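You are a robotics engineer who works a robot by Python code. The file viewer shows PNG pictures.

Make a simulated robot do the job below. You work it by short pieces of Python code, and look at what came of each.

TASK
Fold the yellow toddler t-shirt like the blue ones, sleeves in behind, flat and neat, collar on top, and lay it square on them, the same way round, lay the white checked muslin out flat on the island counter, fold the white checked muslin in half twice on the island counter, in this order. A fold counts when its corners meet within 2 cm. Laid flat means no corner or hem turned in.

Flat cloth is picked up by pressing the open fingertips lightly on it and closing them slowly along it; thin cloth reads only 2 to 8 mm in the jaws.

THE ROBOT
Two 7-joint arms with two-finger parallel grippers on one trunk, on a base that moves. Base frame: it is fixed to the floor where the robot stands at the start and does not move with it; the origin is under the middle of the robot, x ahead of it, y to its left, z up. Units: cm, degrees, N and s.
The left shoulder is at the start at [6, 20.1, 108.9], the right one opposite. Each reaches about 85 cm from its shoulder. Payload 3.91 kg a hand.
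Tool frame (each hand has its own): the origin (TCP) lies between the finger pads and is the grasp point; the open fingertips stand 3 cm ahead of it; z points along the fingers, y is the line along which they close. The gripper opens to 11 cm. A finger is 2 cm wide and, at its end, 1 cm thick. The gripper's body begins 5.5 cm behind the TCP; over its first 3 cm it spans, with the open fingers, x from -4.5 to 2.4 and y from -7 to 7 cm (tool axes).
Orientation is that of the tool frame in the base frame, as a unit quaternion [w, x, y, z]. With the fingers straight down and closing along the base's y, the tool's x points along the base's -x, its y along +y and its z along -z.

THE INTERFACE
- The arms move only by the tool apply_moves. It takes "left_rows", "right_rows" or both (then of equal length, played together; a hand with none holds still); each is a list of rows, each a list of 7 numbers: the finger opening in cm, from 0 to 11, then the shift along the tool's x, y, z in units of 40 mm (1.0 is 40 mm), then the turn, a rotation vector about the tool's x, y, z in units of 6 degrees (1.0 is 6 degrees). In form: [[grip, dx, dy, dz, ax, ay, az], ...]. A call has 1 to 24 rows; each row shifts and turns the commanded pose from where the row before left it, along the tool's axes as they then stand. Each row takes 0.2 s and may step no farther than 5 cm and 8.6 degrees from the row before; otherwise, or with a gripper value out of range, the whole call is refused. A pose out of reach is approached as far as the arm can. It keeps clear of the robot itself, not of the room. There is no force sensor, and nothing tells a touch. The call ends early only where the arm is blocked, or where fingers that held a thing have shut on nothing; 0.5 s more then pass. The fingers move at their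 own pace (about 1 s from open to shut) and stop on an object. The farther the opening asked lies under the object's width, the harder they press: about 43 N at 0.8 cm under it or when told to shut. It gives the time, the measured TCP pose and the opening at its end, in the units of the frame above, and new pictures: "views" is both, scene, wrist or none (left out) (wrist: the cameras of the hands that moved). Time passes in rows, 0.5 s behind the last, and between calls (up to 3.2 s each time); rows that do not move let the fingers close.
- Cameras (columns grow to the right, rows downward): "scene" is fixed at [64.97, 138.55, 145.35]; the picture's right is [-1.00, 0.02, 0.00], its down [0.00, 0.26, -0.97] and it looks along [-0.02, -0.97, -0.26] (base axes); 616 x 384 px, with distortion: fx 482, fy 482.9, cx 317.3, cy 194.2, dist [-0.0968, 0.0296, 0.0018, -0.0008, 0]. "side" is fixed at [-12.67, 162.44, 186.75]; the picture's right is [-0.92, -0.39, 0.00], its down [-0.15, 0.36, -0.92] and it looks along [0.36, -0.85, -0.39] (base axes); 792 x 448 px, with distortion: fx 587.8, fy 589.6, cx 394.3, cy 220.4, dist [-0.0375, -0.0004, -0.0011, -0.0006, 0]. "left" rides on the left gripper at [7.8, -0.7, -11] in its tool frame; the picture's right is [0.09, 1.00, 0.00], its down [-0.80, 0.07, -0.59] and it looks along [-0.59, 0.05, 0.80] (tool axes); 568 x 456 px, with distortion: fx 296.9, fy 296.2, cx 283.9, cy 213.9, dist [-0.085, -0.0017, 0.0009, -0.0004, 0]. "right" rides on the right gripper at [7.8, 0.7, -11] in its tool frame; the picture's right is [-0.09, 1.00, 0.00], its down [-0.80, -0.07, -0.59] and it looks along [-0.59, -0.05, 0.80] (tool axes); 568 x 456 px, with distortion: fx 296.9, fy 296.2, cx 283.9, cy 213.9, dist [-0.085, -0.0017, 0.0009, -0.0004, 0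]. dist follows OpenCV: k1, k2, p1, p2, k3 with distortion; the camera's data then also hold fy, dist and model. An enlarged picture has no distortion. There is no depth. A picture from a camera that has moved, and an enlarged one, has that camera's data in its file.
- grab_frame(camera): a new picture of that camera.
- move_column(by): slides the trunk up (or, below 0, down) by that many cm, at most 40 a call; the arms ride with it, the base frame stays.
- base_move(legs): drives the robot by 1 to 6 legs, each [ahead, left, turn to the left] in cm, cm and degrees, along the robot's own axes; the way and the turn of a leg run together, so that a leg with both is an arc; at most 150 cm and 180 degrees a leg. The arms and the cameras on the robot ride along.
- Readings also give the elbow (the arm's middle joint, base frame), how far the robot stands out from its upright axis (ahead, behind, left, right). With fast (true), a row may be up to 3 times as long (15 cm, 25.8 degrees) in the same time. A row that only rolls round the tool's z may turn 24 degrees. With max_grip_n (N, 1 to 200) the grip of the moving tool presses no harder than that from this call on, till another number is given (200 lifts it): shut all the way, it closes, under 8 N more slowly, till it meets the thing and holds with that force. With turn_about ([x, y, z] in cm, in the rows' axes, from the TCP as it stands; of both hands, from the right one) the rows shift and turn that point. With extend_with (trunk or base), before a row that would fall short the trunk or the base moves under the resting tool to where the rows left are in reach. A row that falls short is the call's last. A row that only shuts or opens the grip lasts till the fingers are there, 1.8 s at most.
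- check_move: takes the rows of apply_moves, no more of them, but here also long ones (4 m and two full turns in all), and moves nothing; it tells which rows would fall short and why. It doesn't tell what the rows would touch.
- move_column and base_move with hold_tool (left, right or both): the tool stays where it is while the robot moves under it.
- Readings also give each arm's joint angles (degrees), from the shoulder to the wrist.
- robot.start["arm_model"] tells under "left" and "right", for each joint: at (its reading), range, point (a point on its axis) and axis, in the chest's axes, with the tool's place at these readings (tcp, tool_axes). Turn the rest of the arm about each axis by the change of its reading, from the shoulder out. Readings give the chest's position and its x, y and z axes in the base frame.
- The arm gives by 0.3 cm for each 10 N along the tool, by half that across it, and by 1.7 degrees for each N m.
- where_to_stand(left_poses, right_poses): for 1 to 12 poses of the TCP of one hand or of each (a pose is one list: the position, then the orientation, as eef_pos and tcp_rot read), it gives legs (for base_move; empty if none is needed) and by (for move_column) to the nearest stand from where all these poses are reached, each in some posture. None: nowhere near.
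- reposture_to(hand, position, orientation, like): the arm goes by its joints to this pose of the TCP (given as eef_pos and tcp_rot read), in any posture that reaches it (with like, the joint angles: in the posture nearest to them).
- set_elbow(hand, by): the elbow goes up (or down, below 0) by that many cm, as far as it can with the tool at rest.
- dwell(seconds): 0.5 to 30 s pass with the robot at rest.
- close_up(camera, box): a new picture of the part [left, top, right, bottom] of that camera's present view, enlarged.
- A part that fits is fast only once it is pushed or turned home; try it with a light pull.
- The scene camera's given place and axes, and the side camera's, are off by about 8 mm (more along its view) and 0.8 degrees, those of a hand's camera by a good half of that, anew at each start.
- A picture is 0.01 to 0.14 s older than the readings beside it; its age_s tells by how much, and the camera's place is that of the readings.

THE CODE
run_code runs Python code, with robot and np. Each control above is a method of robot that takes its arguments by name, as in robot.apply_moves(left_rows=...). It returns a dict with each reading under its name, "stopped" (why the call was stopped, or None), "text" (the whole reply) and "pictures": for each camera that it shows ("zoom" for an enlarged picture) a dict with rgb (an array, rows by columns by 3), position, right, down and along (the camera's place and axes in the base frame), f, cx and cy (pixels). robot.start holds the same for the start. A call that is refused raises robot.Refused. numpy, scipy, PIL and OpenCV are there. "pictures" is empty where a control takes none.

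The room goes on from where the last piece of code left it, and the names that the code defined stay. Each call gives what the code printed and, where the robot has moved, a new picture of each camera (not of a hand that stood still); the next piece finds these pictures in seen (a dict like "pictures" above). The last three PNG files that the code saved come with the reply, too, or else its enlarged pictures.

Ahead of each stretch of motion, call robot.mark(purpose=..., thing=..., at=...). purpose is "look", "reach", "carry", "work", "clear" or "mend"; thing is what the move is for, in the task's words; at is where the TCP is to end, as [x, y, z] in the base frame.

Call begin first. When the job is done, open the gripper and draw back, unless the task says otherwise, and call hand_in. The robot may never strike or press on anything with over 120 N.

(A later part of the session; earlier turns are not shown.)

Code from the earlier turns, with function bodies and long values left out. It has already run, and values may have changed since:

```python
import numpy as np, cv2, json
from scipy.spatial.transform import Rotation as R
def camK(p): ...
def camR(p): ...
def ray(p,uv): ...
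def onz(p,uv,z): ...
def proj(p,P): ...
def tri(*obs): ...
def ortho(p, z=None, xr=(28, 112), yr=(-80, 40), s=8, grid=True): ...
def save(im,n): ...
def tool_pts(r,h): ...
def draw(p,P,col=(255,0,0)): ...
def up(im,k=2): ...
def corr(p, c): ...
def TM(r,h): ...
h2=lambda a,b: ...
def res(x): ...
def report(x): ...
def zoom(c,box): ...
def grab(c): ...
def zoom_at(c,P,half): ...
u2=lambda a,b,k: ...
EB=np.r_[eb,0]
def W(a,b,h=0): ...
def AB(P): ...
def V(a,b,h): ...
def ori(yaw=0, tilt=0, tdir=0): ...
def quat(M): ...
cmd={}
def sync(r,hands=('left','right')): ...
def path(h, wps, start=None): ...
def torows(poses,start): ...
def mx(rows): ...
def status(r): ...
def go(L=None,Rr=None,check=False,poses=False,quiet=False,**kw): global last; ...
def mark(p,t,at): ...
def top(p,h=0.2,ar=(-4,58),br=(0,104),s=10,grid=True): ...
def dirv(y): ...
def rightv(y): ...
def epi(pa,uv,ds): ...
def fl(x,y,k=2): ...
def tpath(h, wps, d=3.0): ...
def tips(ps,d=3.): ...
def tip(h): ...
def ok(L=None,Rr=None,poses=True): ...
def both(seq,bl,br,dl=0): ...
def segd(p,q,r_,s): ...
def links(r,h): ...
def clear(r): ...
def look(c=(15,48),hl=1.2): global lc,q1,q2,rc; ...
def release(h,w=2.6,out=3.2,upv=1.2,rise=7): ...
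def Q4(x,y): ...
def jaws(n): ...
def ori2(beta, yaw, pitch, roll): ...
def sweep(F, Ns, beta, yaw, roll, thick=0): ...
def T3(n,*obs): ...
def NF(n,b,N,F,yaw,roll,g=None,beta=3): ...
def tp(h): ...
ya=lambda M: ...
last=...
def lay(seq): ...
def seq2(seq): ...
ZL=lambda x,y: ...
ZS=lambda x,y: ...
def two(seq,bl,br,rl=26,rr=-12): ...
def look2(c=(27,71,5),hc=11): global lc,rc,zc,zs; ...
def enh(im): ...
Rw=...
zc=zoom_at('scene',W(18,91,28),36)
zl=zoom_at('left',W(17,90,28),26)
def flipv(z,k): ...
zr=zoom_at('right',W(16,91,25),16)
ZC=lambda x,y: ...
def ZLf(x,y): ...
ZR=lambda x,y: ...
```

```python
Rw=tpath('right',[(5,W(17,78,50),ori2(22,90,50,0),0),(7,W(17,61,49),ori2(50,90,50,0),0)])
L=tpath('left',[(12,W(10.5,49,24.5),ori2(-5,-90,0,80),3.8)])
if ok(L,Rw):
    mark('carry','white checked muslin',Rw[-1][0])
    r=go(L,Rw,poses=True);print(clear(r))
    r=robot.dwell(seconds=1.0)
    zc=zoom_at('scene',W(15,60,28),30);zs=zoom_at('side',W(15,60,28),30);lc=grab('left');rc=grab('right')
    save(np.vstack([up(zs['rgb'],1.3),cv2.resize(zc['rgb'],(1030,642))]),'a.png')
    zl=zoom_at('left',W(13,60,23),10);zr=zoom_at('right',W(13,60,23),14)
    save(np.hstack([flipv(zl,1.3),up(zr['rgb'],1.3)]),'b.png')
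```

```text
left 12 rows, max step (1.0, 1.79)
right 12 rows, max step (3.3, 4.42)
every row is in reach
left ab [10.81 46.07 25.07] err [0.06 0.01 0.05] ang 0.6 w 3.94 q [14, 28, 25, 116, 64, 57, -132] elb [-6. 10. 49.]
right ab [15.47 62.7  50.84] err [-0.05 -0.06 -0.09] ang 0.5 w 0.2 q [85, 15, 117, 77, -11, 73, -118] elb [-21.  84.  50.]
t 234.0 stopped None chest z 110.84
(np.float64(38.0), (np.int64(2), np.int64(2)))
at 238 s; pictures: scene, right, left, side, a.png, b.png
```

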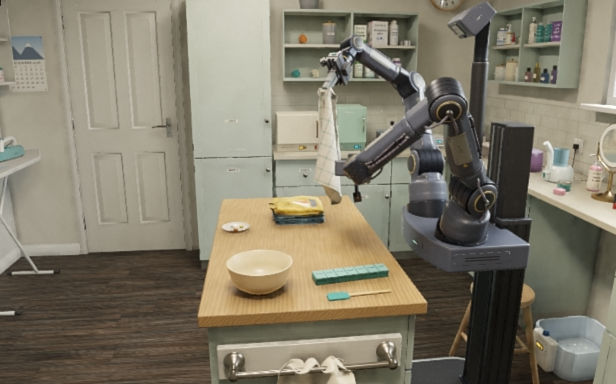

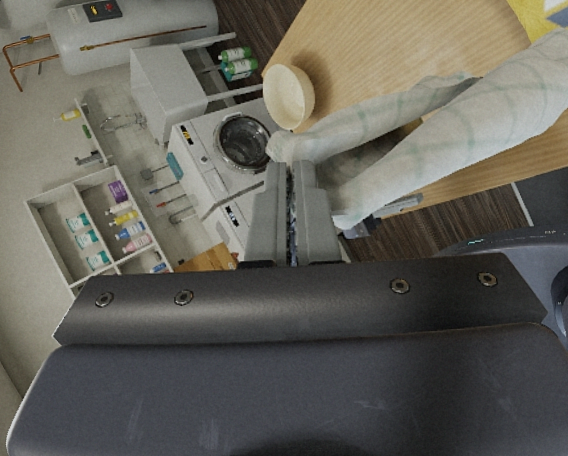

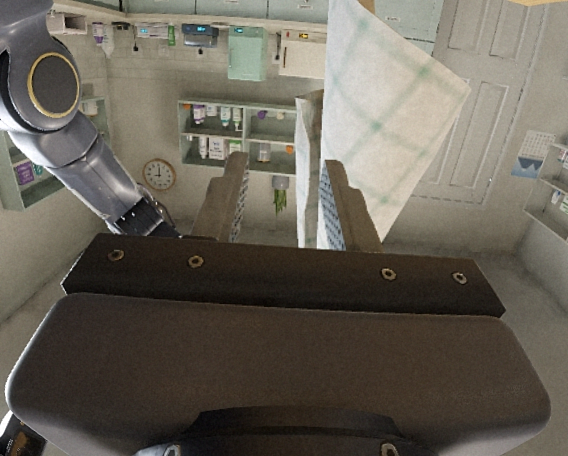

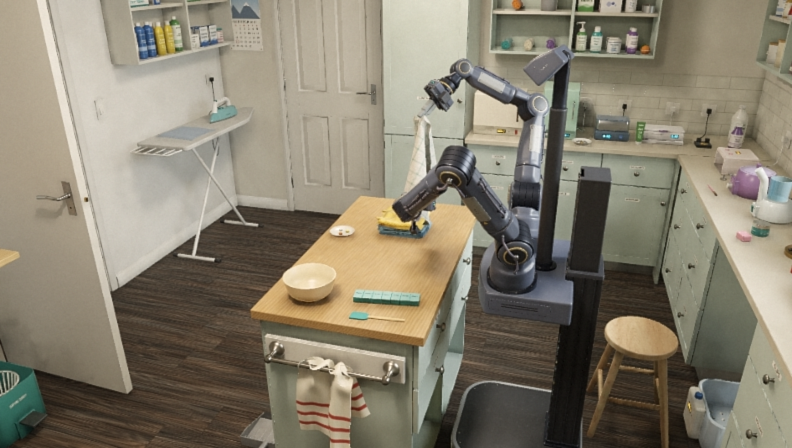

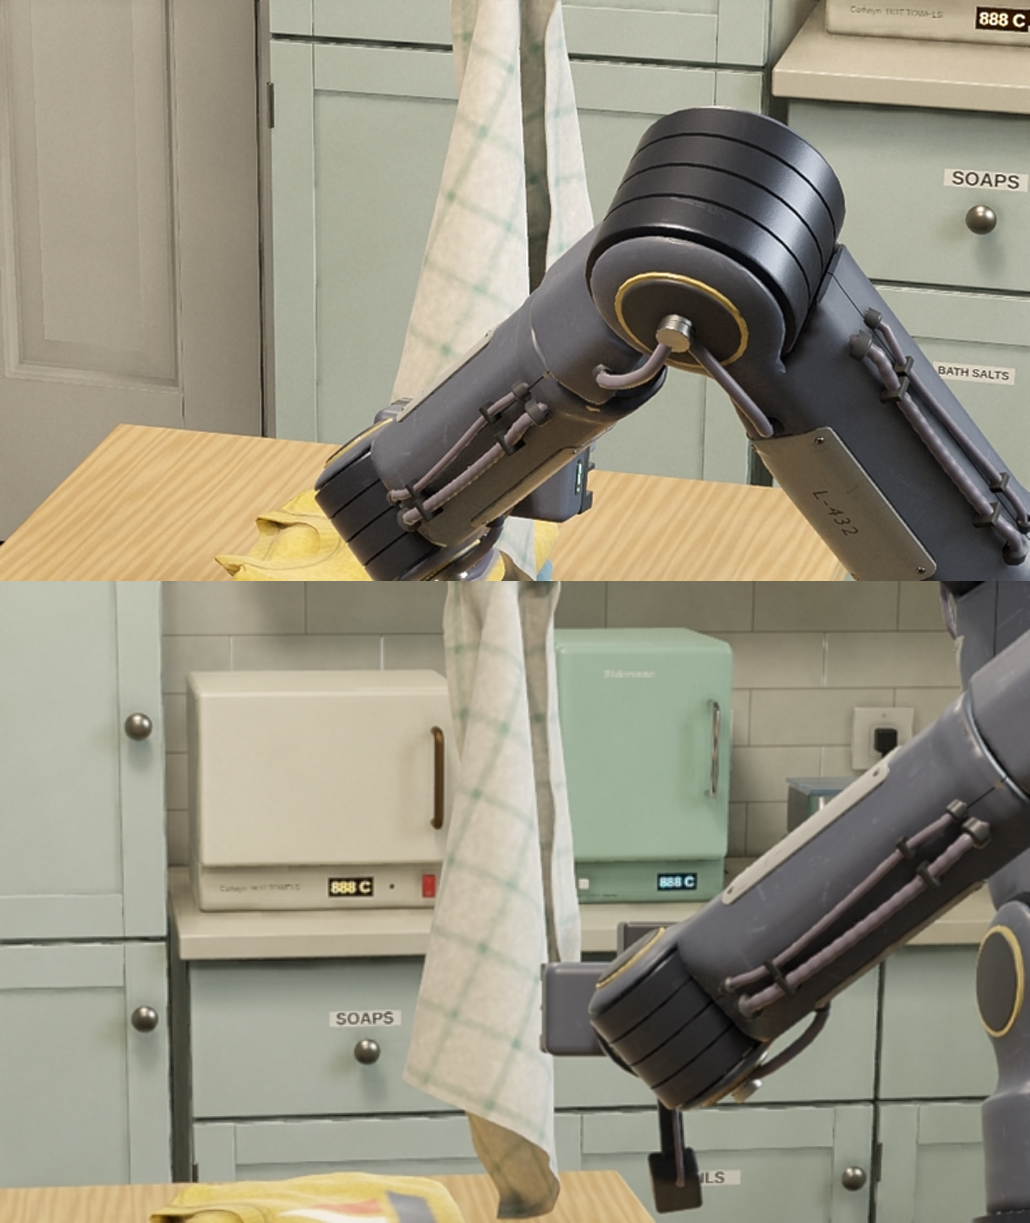

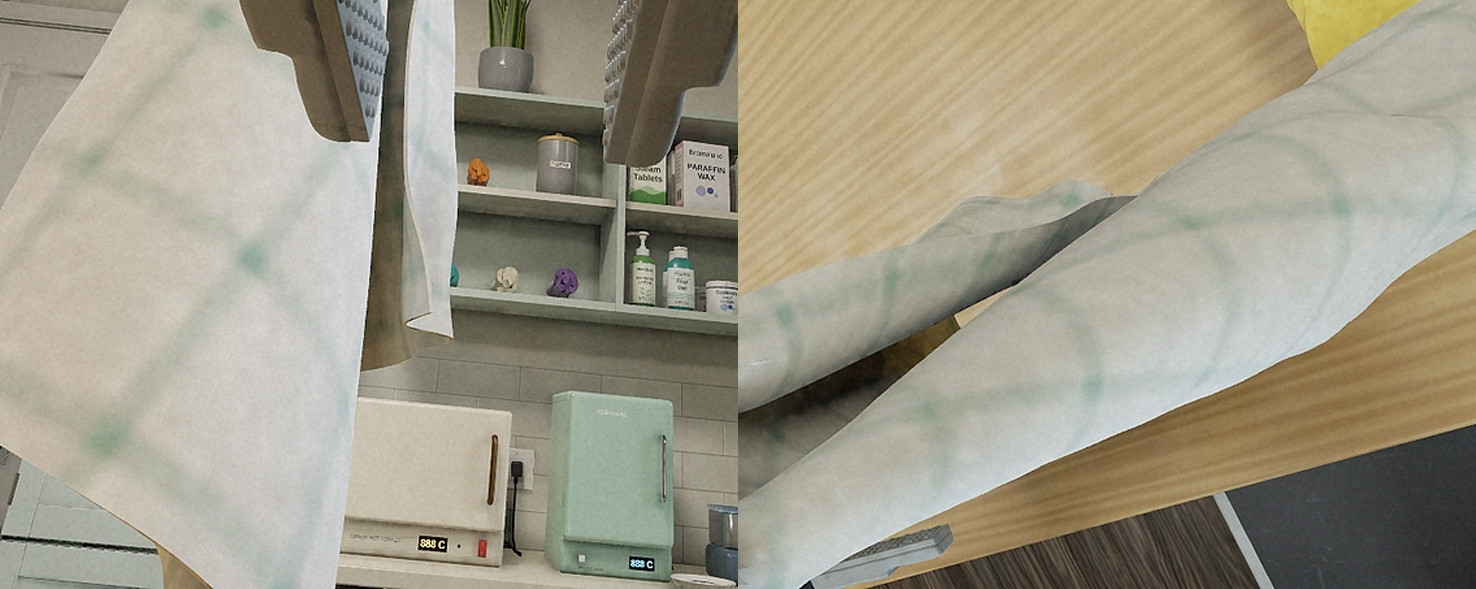

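```python
def ZLf(x,y,k=1.3,z=None):
    z=z or zl;H_,W_=z['rgb'].shape[:2];u,v=u2(x,y,k);return (z,(W_-1-u,H_-1-v))
ZR=lambda x,y:(zr,u2(x-738,y,1.3))
for q in ((1300,352),(1325,343),(1250,376),(1370,305)):
    T3('R'+str(q),ZLf(430,314),ZR(*q))
# epipolar curve of the left ray in right zoom
o=zl['position'];X=T3('x',ZLf(430,314),ZR(1300,352));d=(X-o)/np.linalg.norm(X-o)
pts=np.array([o+d*s for s in np.arange(18,34,1.)]);uv=proj(zr,pts)
im=up(zr['rgb'],1.8).copy()
for p,(u,v) in zip(pts,uv):
    cv2.circle(im,(int((u+.5)*1.8),int((v+.5)*1.8)),3,(255,0,0),-1);cv2.putText(im,'%.0f'%AB(p)[1],(int(u*1.8),int(v*1.8)+18),0,.4,(255,0,0),1)
save(im,'b.png');print([AB(p) for p in pts[::3]])
```

```text
R(1300, 352) [10.81 63.19 22.55] [0.63, 0.63]
R(1325, 343) [10.81 63.87 22.62] [0.63, 0.63]
R(1250, 376) [10.7  61.66 22.4 ] [0.72, 0.72]
R(1370, 305) [11.13 65.21 22.7 ] [0.31, 0.31]
x [10.81 63.19 22.55] [0.63, 0.63]
[array([11.  , 51.27, 21.23]), array([10.95, 54.26, 21.56]), array([10.91, 57.24, 21.89]), array([10.86, 60.22, 22.22]), array([10.81, 63.2 , 22.55]), array([10.76, 66.18, 22.88])]
at 238 s; pictures: b.png
```

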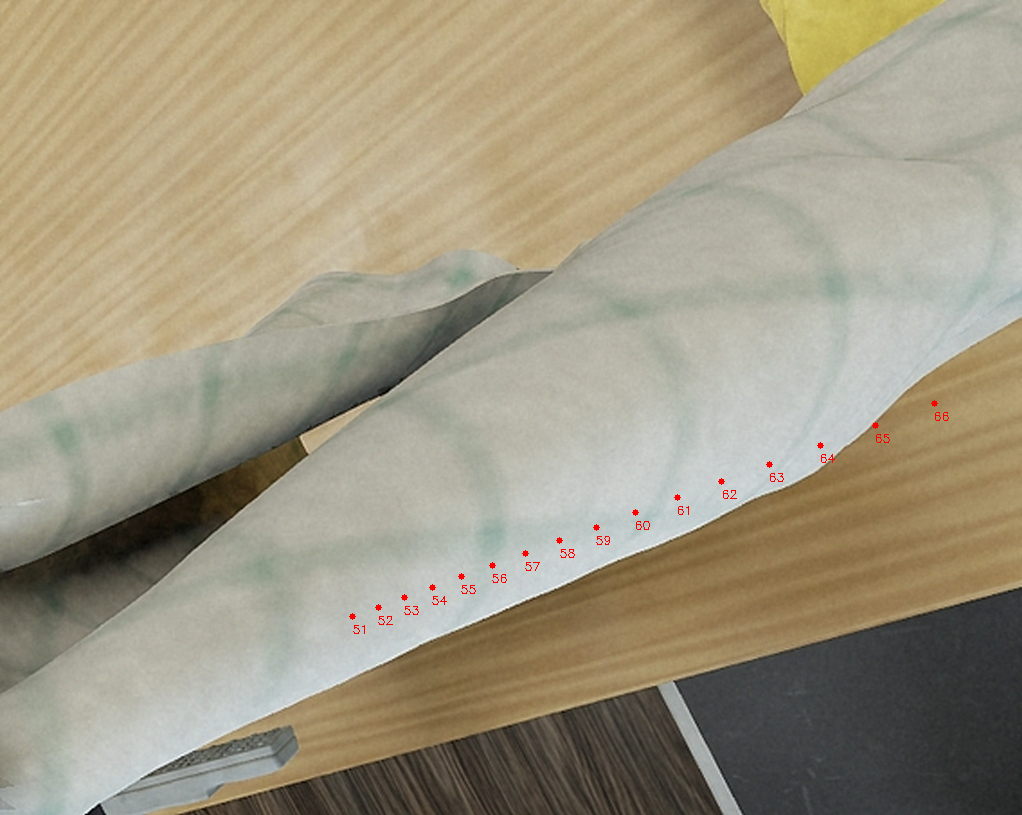

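```python
zc=zoom_at('scene',W(12,60,29),9);zs=zoom_at('side',W(12,60,31),9);zl2=zoom_at('left',W(11,60,25),6)
save(np.vstack([up(zs['rgb'],1.3),cv2.resize(zc['rgb'],(1030,642))]),'a.png')
save(enh(flipv(zl2,1.8)),'b.png')
```

```text
at 242 s; pictures: a.png, b.png
```

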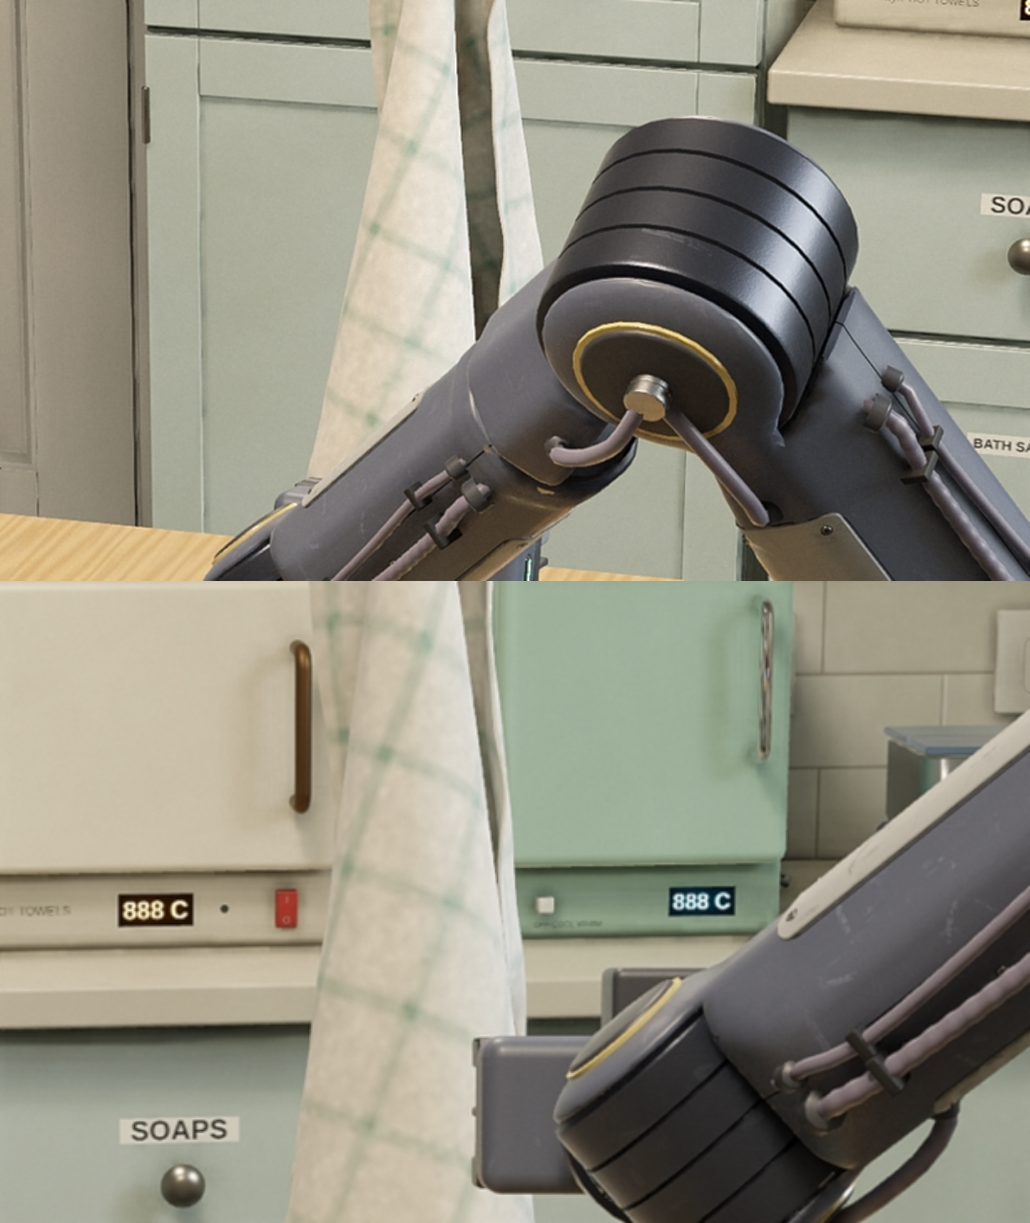

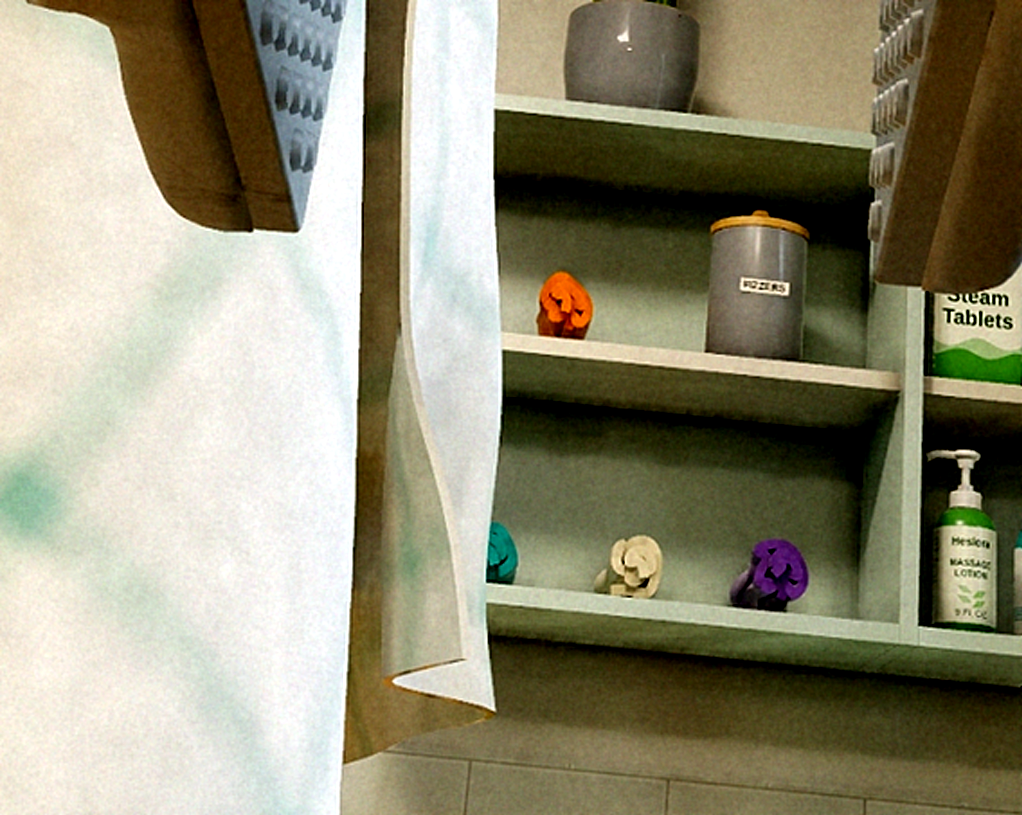

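```python
lc=grab('left');zl3=zoom_at('left',W(11.5,60,27),9);zs=zoom_at('side',W(12,60,31),9);zc=zoom_at('scene',W(12,60,29),9)
def ray(z,uv):
    d=z['along']+z['right']*(uv[0]-z['cx'])/z['f']+z['down']*(uv[1]-z['cy'])/z['f'];return z['position'],d/np.linalg.norm(d)
def atb(z,uv,b):
    o,d=ray(z,uv);t=(b-AB(o)[1])/(d@EB);return AB(o+t*d)
save(np.vstack([up(zs['rgb'],1.3),cv2.resize(zc['rgb'],(1030,642))]),'a.png')
save(flipv(zl3,1.8),'b.png')
for b in (56,58,60,62):
    print(b,atb(zs,u2(499,180,1.3),b),atb(zs,u2(502,255,1.3),b),atb(zl2,ZLf(407,30,1.8,zl2)[1],b),atb(zl2,ZLf(465,660,1.8,zl2)[1],b))
```

```text
56 [11.95 56.   37.77] [11.75 56.   34.24] [12.56 56.   27.89] [11.23 56.   21.6 ]
58 [12.41 58.   37.14] [12.21 58.   33.58] [12.67 58.   28.65] [11.23 58.   21.81]
60 [12.88 60.   36.52] [12.68 60.   32.92] [12.78 60.   29.42] [11.22 60.   22.02]
62 [13.34 62.   35.9 ] [13.14 62.   32.26] [12.89 62.   30.18] [11.21 62.   22.23]
at 242 s; pictures: a.png, b.png
```

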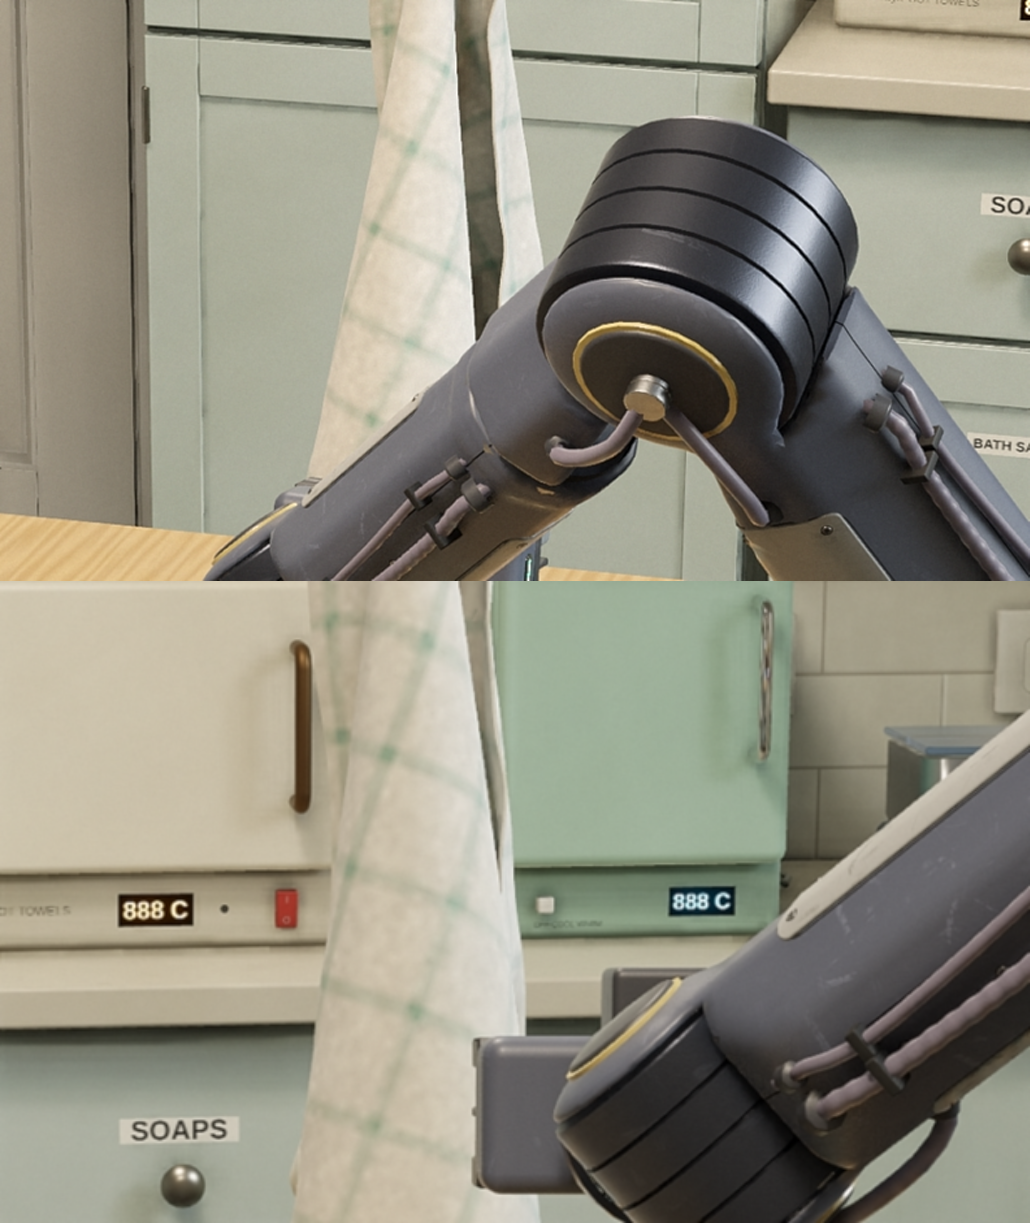

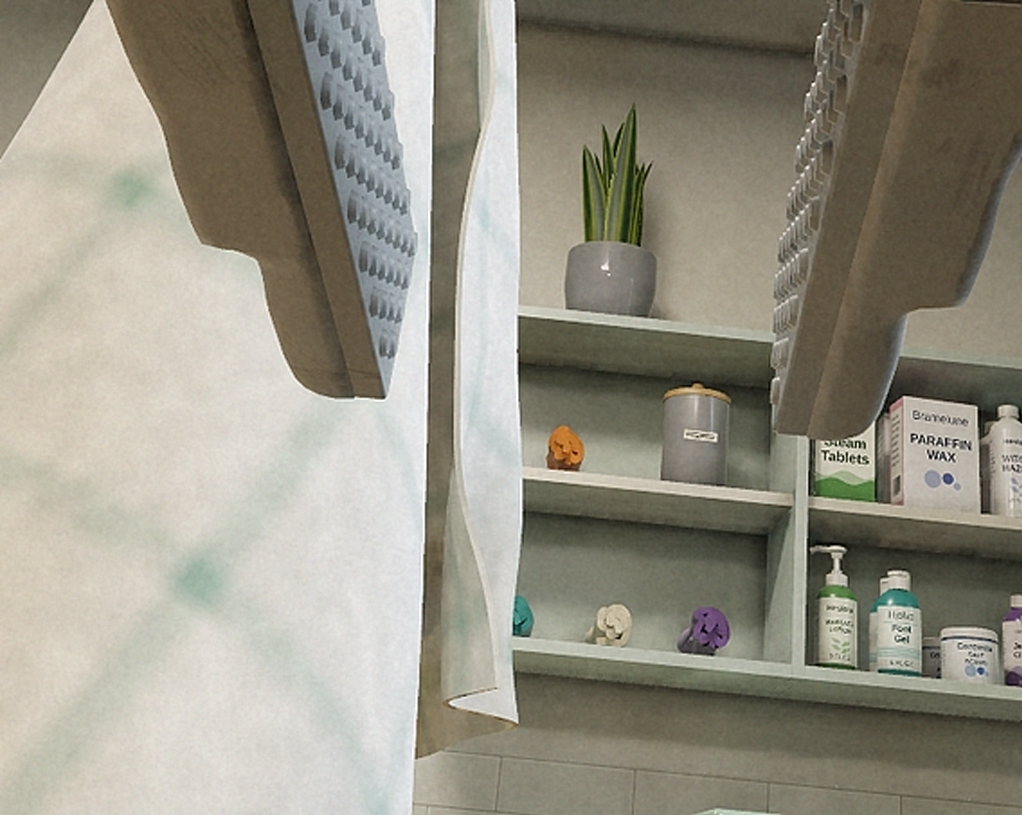

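```python
Ms=ori2(10,-90,0,83)
L=tpath('left',[(3,W(9.5,55,23.9),Ms,3.2),(2,W(10.15,58.6,23.8),Ms,3.2)])
if ok(L,None):
    mark('reach','white checked muslin',L[-1][0])
    r=go(L,None,poses=True)
    zl3=zoom_at('left',W(11,60,24),5);save(flipv(zl3,1.8),'b.png')
    zr=zoom_at('right',W(11,60,23),10);save(up(zr['rgb'],1.6),'a.png')
```

```text
left 5 rows, max step (2.6, 5.1)
every row is in reach
left ab [ 9.65 55.68 24.18] err [0.02 0.01 0.02] ang 0.4 w 3.2 q [4, 36, 33, 125, 110, 36, -168] elb [-2. 14. 48.]
right ab [15.46 62.74 50.83] err [-0.06 -0.02 -0.1 ] ang 0.5 w 0.2 q [85, 15, 117, 77, -11, 73, -117] elb [-21.  84.  50.]
t 243.3 stopped None chest z 110.84
at 245 s; pictures: scene, left, side, b.png, a.png
```

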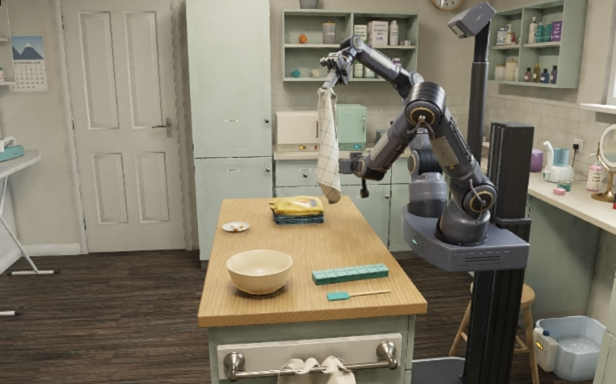

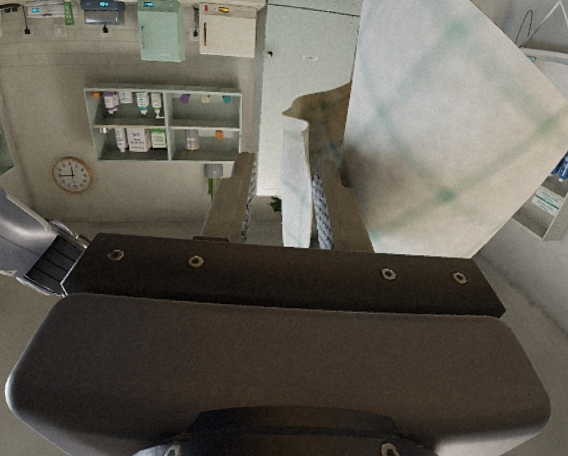

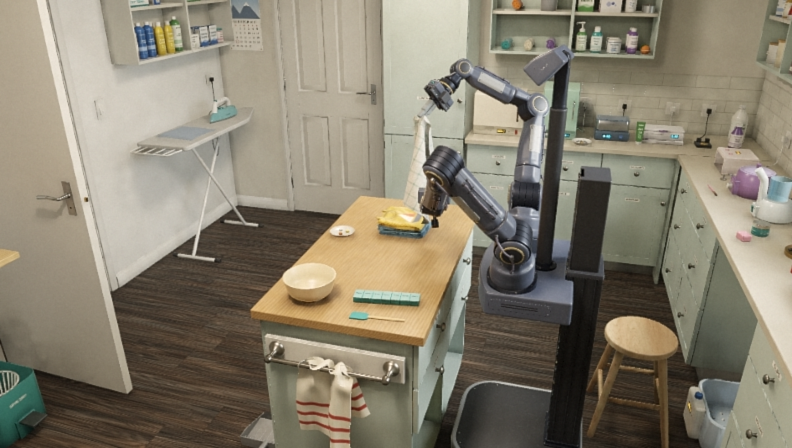

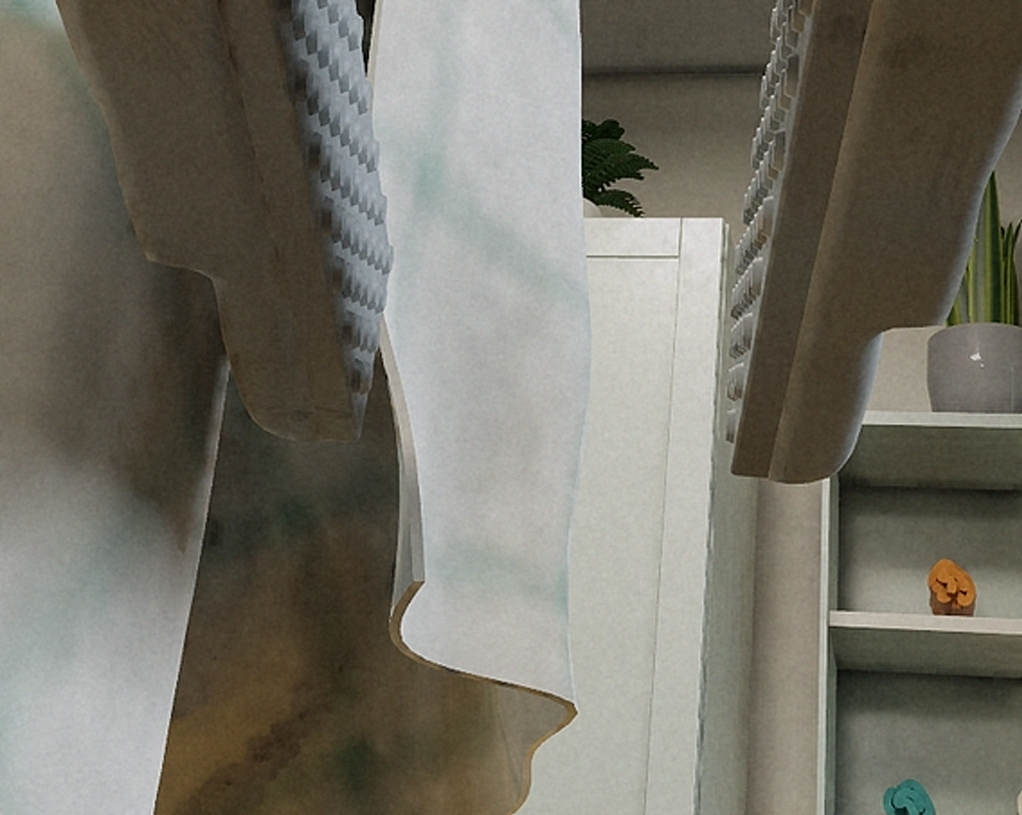

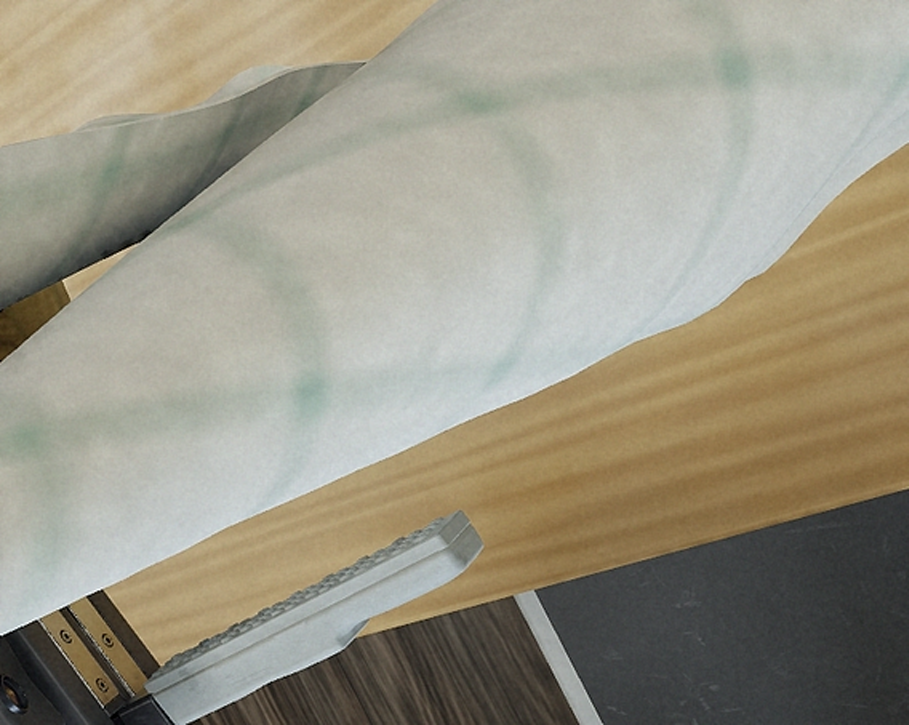

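```python
T3('R',ZLf(465,660,1.8,zl2),ZLf(424,581,1.8,zl3))
for b in (59,60,61,62): print(atb(zl3,ZLf(424,581,1.8,zl3)[1],b),atb(zl3,ZLf(388,330,1.8,zl3)[1],b),atb(zl3,ZLf(392,635,1.8,zl3)[1],b+2))
Ms=ori2(4,-90,0,81)
L=tpath('left',[(2,W(10.9,60.2,23.8),ori2(7,-90,0,82),3.2),(2,W(11.2,62.9,23.7),Ms,3.2)])
print(ok(L,None))
```

```text
R [11.25 58.79 21.85] [0.05, 0.05]
[11.33 59.   21.86] [12.01 59.   24.27] [12.17 61.   21.85]
[11.62 60.   22.13] [12.34 60.   24.69] [12.47 62.   22.09]
[11.91 61.   22.4 ] [12.67 61.   25.12] [12.77 63.   22.33]
[12.2  62.   22.67] [13.   62.   25.55] [13.08 64.   22.57]
left 4 rows, max step (1.62, 1.58)
every row is in reach
True
at 245 s; pictures: scene, side
```

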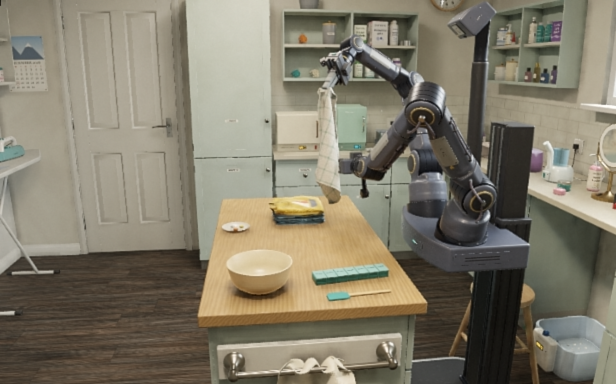

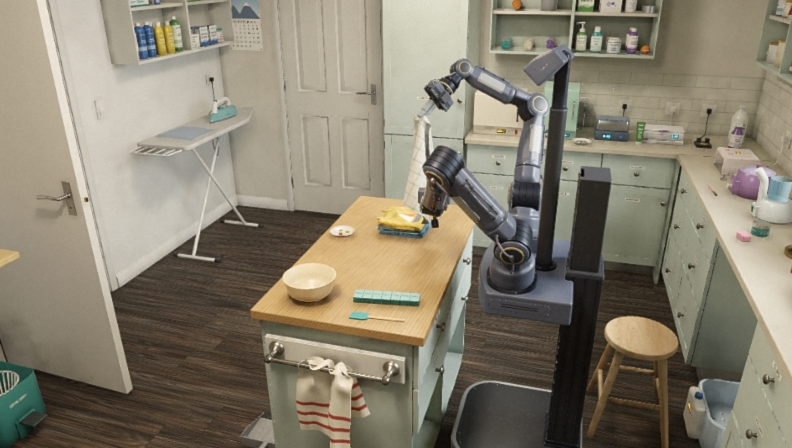

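```python
L=tpath('left',[(2,W(11.4,58.7,23.5),ori2(7,-90,0,82),3.2),(3,W(12.0,62.2,23.4),ori2(5,-90,0,81),3.2)])
mark('reach','white checked muslin',L[-1][0])
r=go(L,None,poses=True)
zl4=zoom_at('left',W(12,61,23.5),5);save(flipv(zl4,1.8),'b.png')
```

```text
left ab [11.76 59.34 23.89] err [0.02 0.09 0.02] ang 0.5 w 3.2 q [0, 42, 33, 115, 98, 32, -156] elb [ 1. 16. 46.]
right ab [15.47 62.77 50.83] err [-0.06  0.01 -0.1 ] ang 0.5 w 0.2 q [85, 15, 117, 77, -11, 73, -117] elb [-21.  84.  50.]
t 245.9 stopped None chest z 110.84
at 246 s; pictures: scene, left, side, b.png
```

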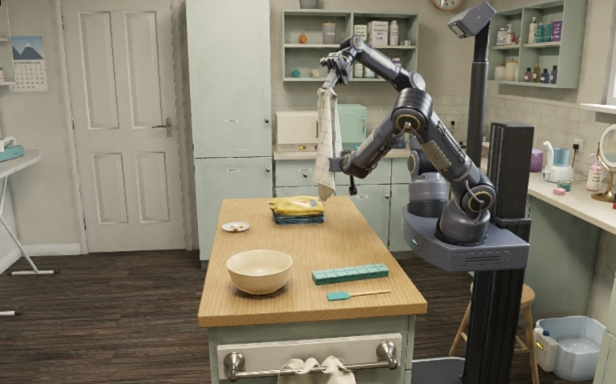

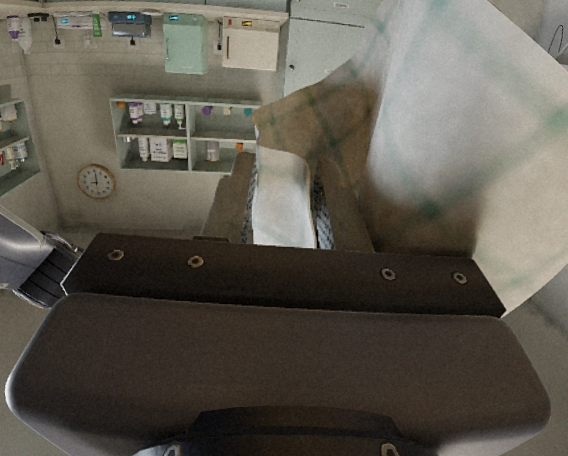

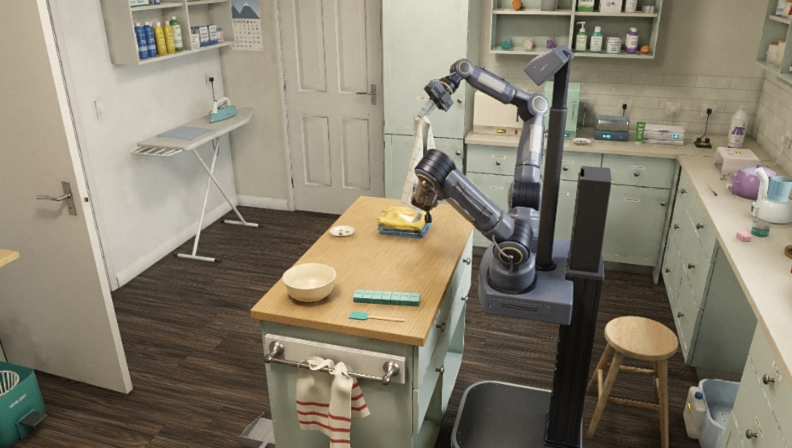

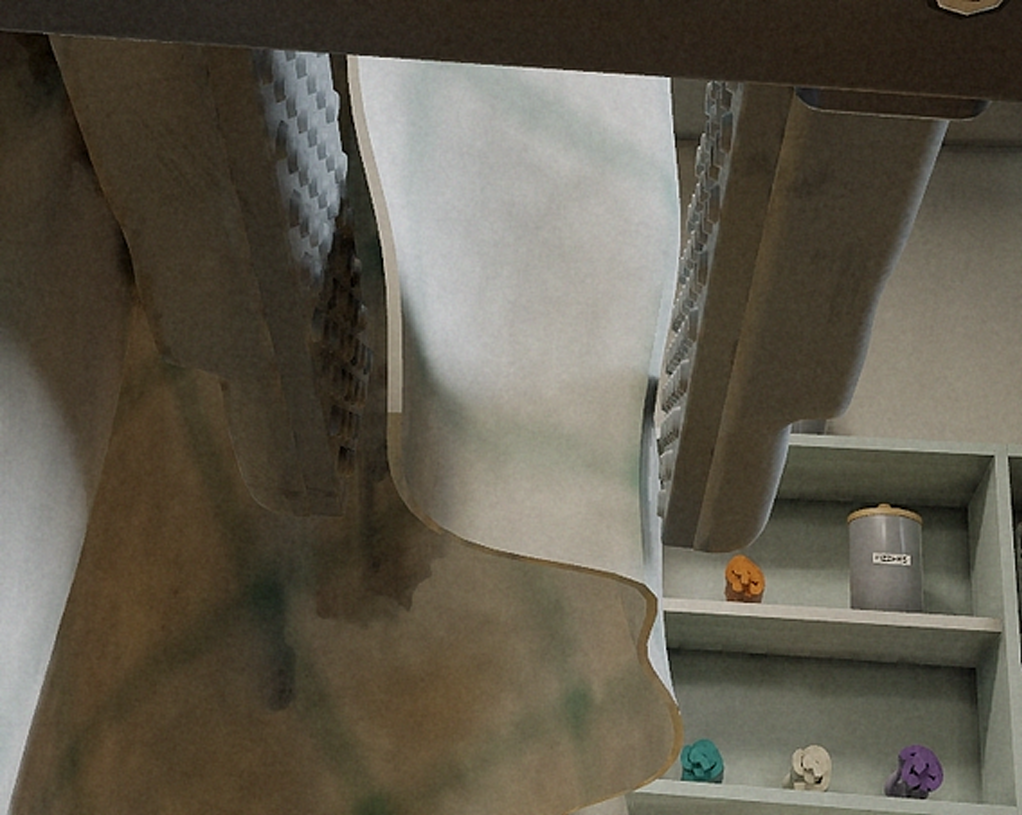

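```python
SMOOTH=False
L=tpath('left',[(4,W(12.5,62.2,23.4),None,0),(2,None,None,0)])
SMOOTH=True
mark('reach','white checked muslin',L[-1][0])
r=go(L,None,poses=True)
zs=zoom_at('side',W(17,61,47),6);zc=zoom_at('scene',W(17,61,47),6)
save(np.vstack([up(zs['rgb'],1.3),cv2.resize(zc['rgb'],(1030,642))]),'a.png')
zr=zoom_at('right',W(17,61,48.5),4);zl4=zoom_at('left',W(12.5,61,23.5),5);save(np.hstack([flipv(zl4,1.3),up(zr['rgb'],1.3)]),'b.png')
```

```text
left ab [12.22 59.31 23.87] err [-0.02  0.06  0.  ] ang 0.3 w 0.2 q [0, 42, 33, 114, 96, 32, -155] elb [ 1. 16. 46.]
right ab [15.48 62.77 50.82] err [-0.05  0.   -0.11] ang 0.5 w 0.2 q [85, 15, 117, 77, -11, 73, -117] elb [-21.  84.  50.]
t 248.2 stopped None chest z 110.84
at 250 s; pictures: scene, left, side, a.png, b.png
```

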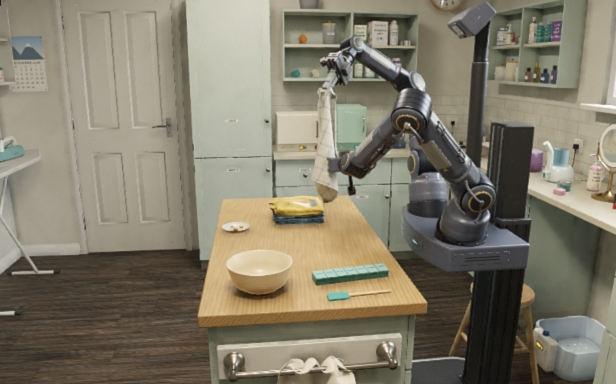

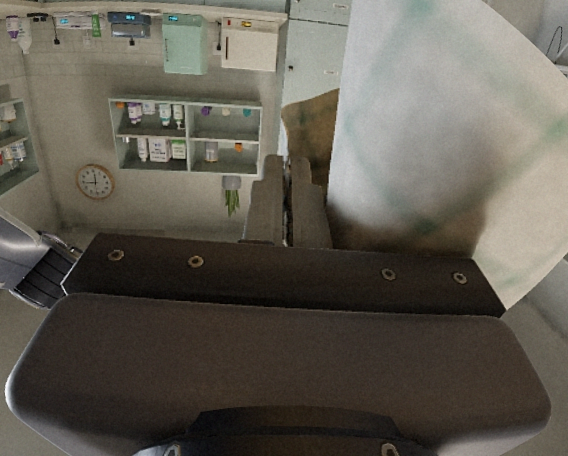

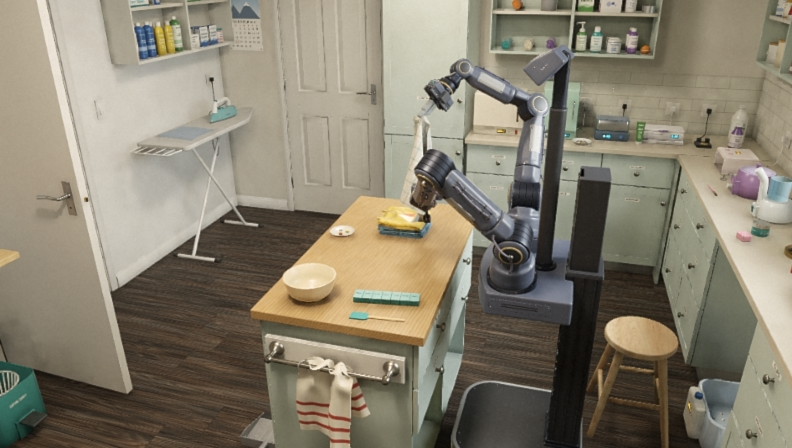

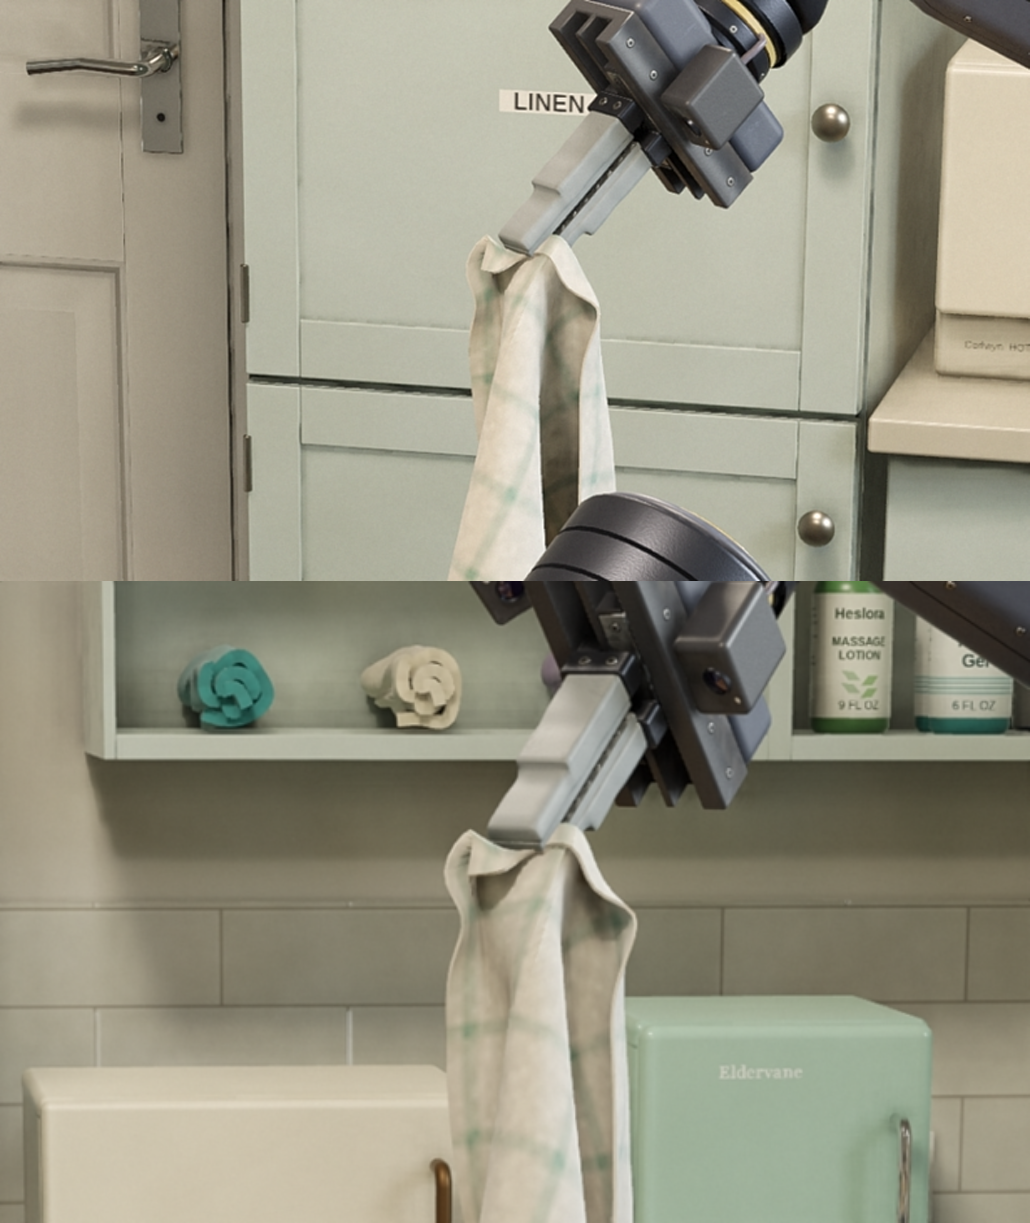

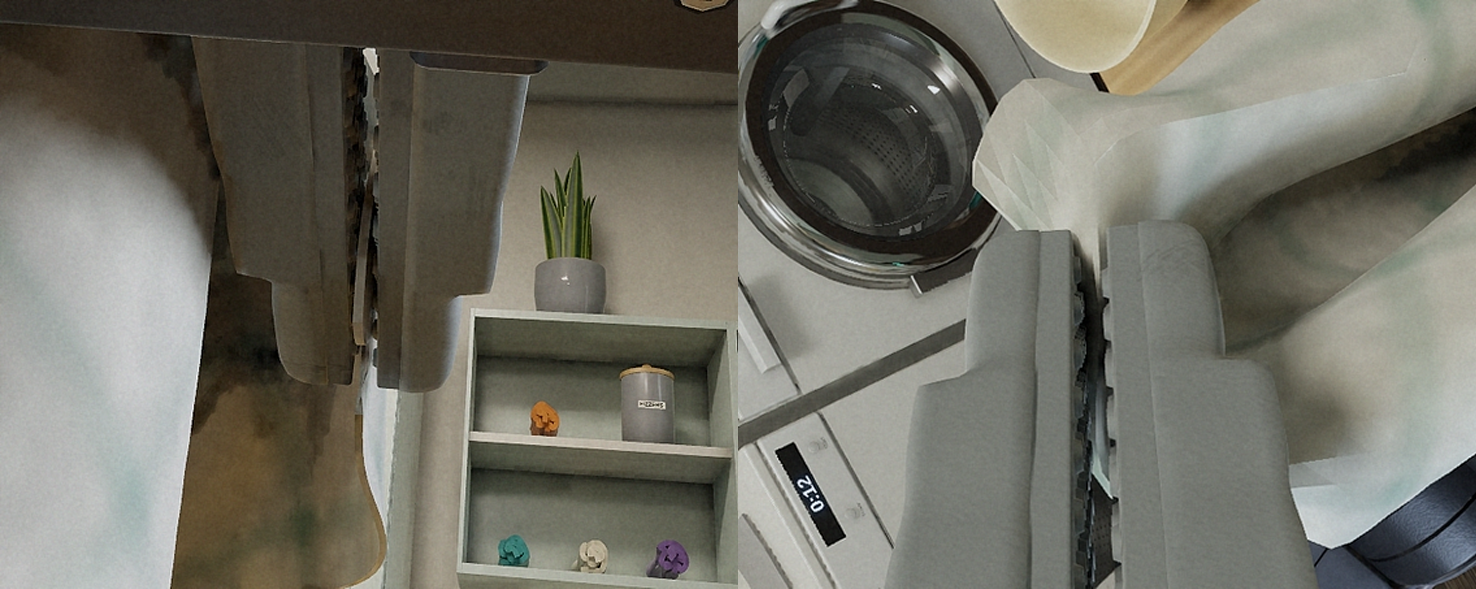

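```python
from scipy.spatial.transform import Slerp
def spread(n=18):
    tR0=np.array([17,61,49.]);tR1=np.array([20,53.3,40.])
    v0=np.array([12.5,62.2,23.4])-tR0;v1=np.array([0,-25.3,0.])
    sl=lambda A,B:Slerp([0,1],R.from_matrix([A,B]))
    sR=sl(cmd['right'][1],ori2(0,90,35,-5));sL=sl(cmd['left'][1],ori2(0,-90,35,12))
    L=[];Rw=[]
    for i in range(1,n+1):
        u=i/n;s=.5*u+.5*(3*u*u-2*u**3)
        tR=tR0+(tR1-tR0)*np.array([s,s,s**2.5])
        u0=v0/np.linalg.norm(v0);u1=v1/np.linalg.norm(v1);om=np.arccos(u0@u1)
        d=(np.sin((1-s)*om)*u0+np.sin(s*om)*u1)/np.sin(om)
        rad=np.linalg.norm(v0)*(1-s)+25.3*s-1.2*np.sin(np.pi*s)**.5
        tL=tR+d*rad
        ML=sL(s).as_matrix();MR=sR(s).as_matrix()
        L.append([W(*tL)-3*ML[:,2],ML,0]);Rw.append([W(*tR)-3*MR[:,2],MR,0])
    return L,Rw
L,Rw=spread()
if ok(L,Rw):
    mark('work','white checked muslin',Rw[-1][0])
    r=go(L,Rw,poses=True);print(clear(r))
    zc=zoom_at('scene',W(20,41,25),26);zs=zoom_at('side',W(20,41,25),28);lc=grab('left');rc=grab('right')
    save(np.vstack([up(zs['rgb'],1.3),cv2.resize(zc['rgb'],(1030,642))]),'a.png')
    save(np.hstack([up(lc['rgb'],1.3),up(rc['rgb'],1.3)]),'b.png')
```

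```text
left 18 rows, max step (2.94, 5.2)
right 18 rows, max step (1.08, 3.39)
every row is in reach
left ab [18.25 27.45 42.48] err [-0.07  0.07  0.08] ang 0.2 w 0.2 q [-3, -1, 19, 89, -18, 62, -74] elb [-22.  13.  54.]
right ab [18.25 53.49 42.32] err [-0.04 -0.07 -0.13] ang 0.2 w 0.2 q [93, -12, 120, 87, -19, 63, -62] elb [-21.  69.  56.]
t 254.5 stopped None chest z 110.86
(np.float64(27.7), (np.int64(2), np.int64(2)))
at 255 s; pictures: scene, right, left, side, a.png, b.png
```

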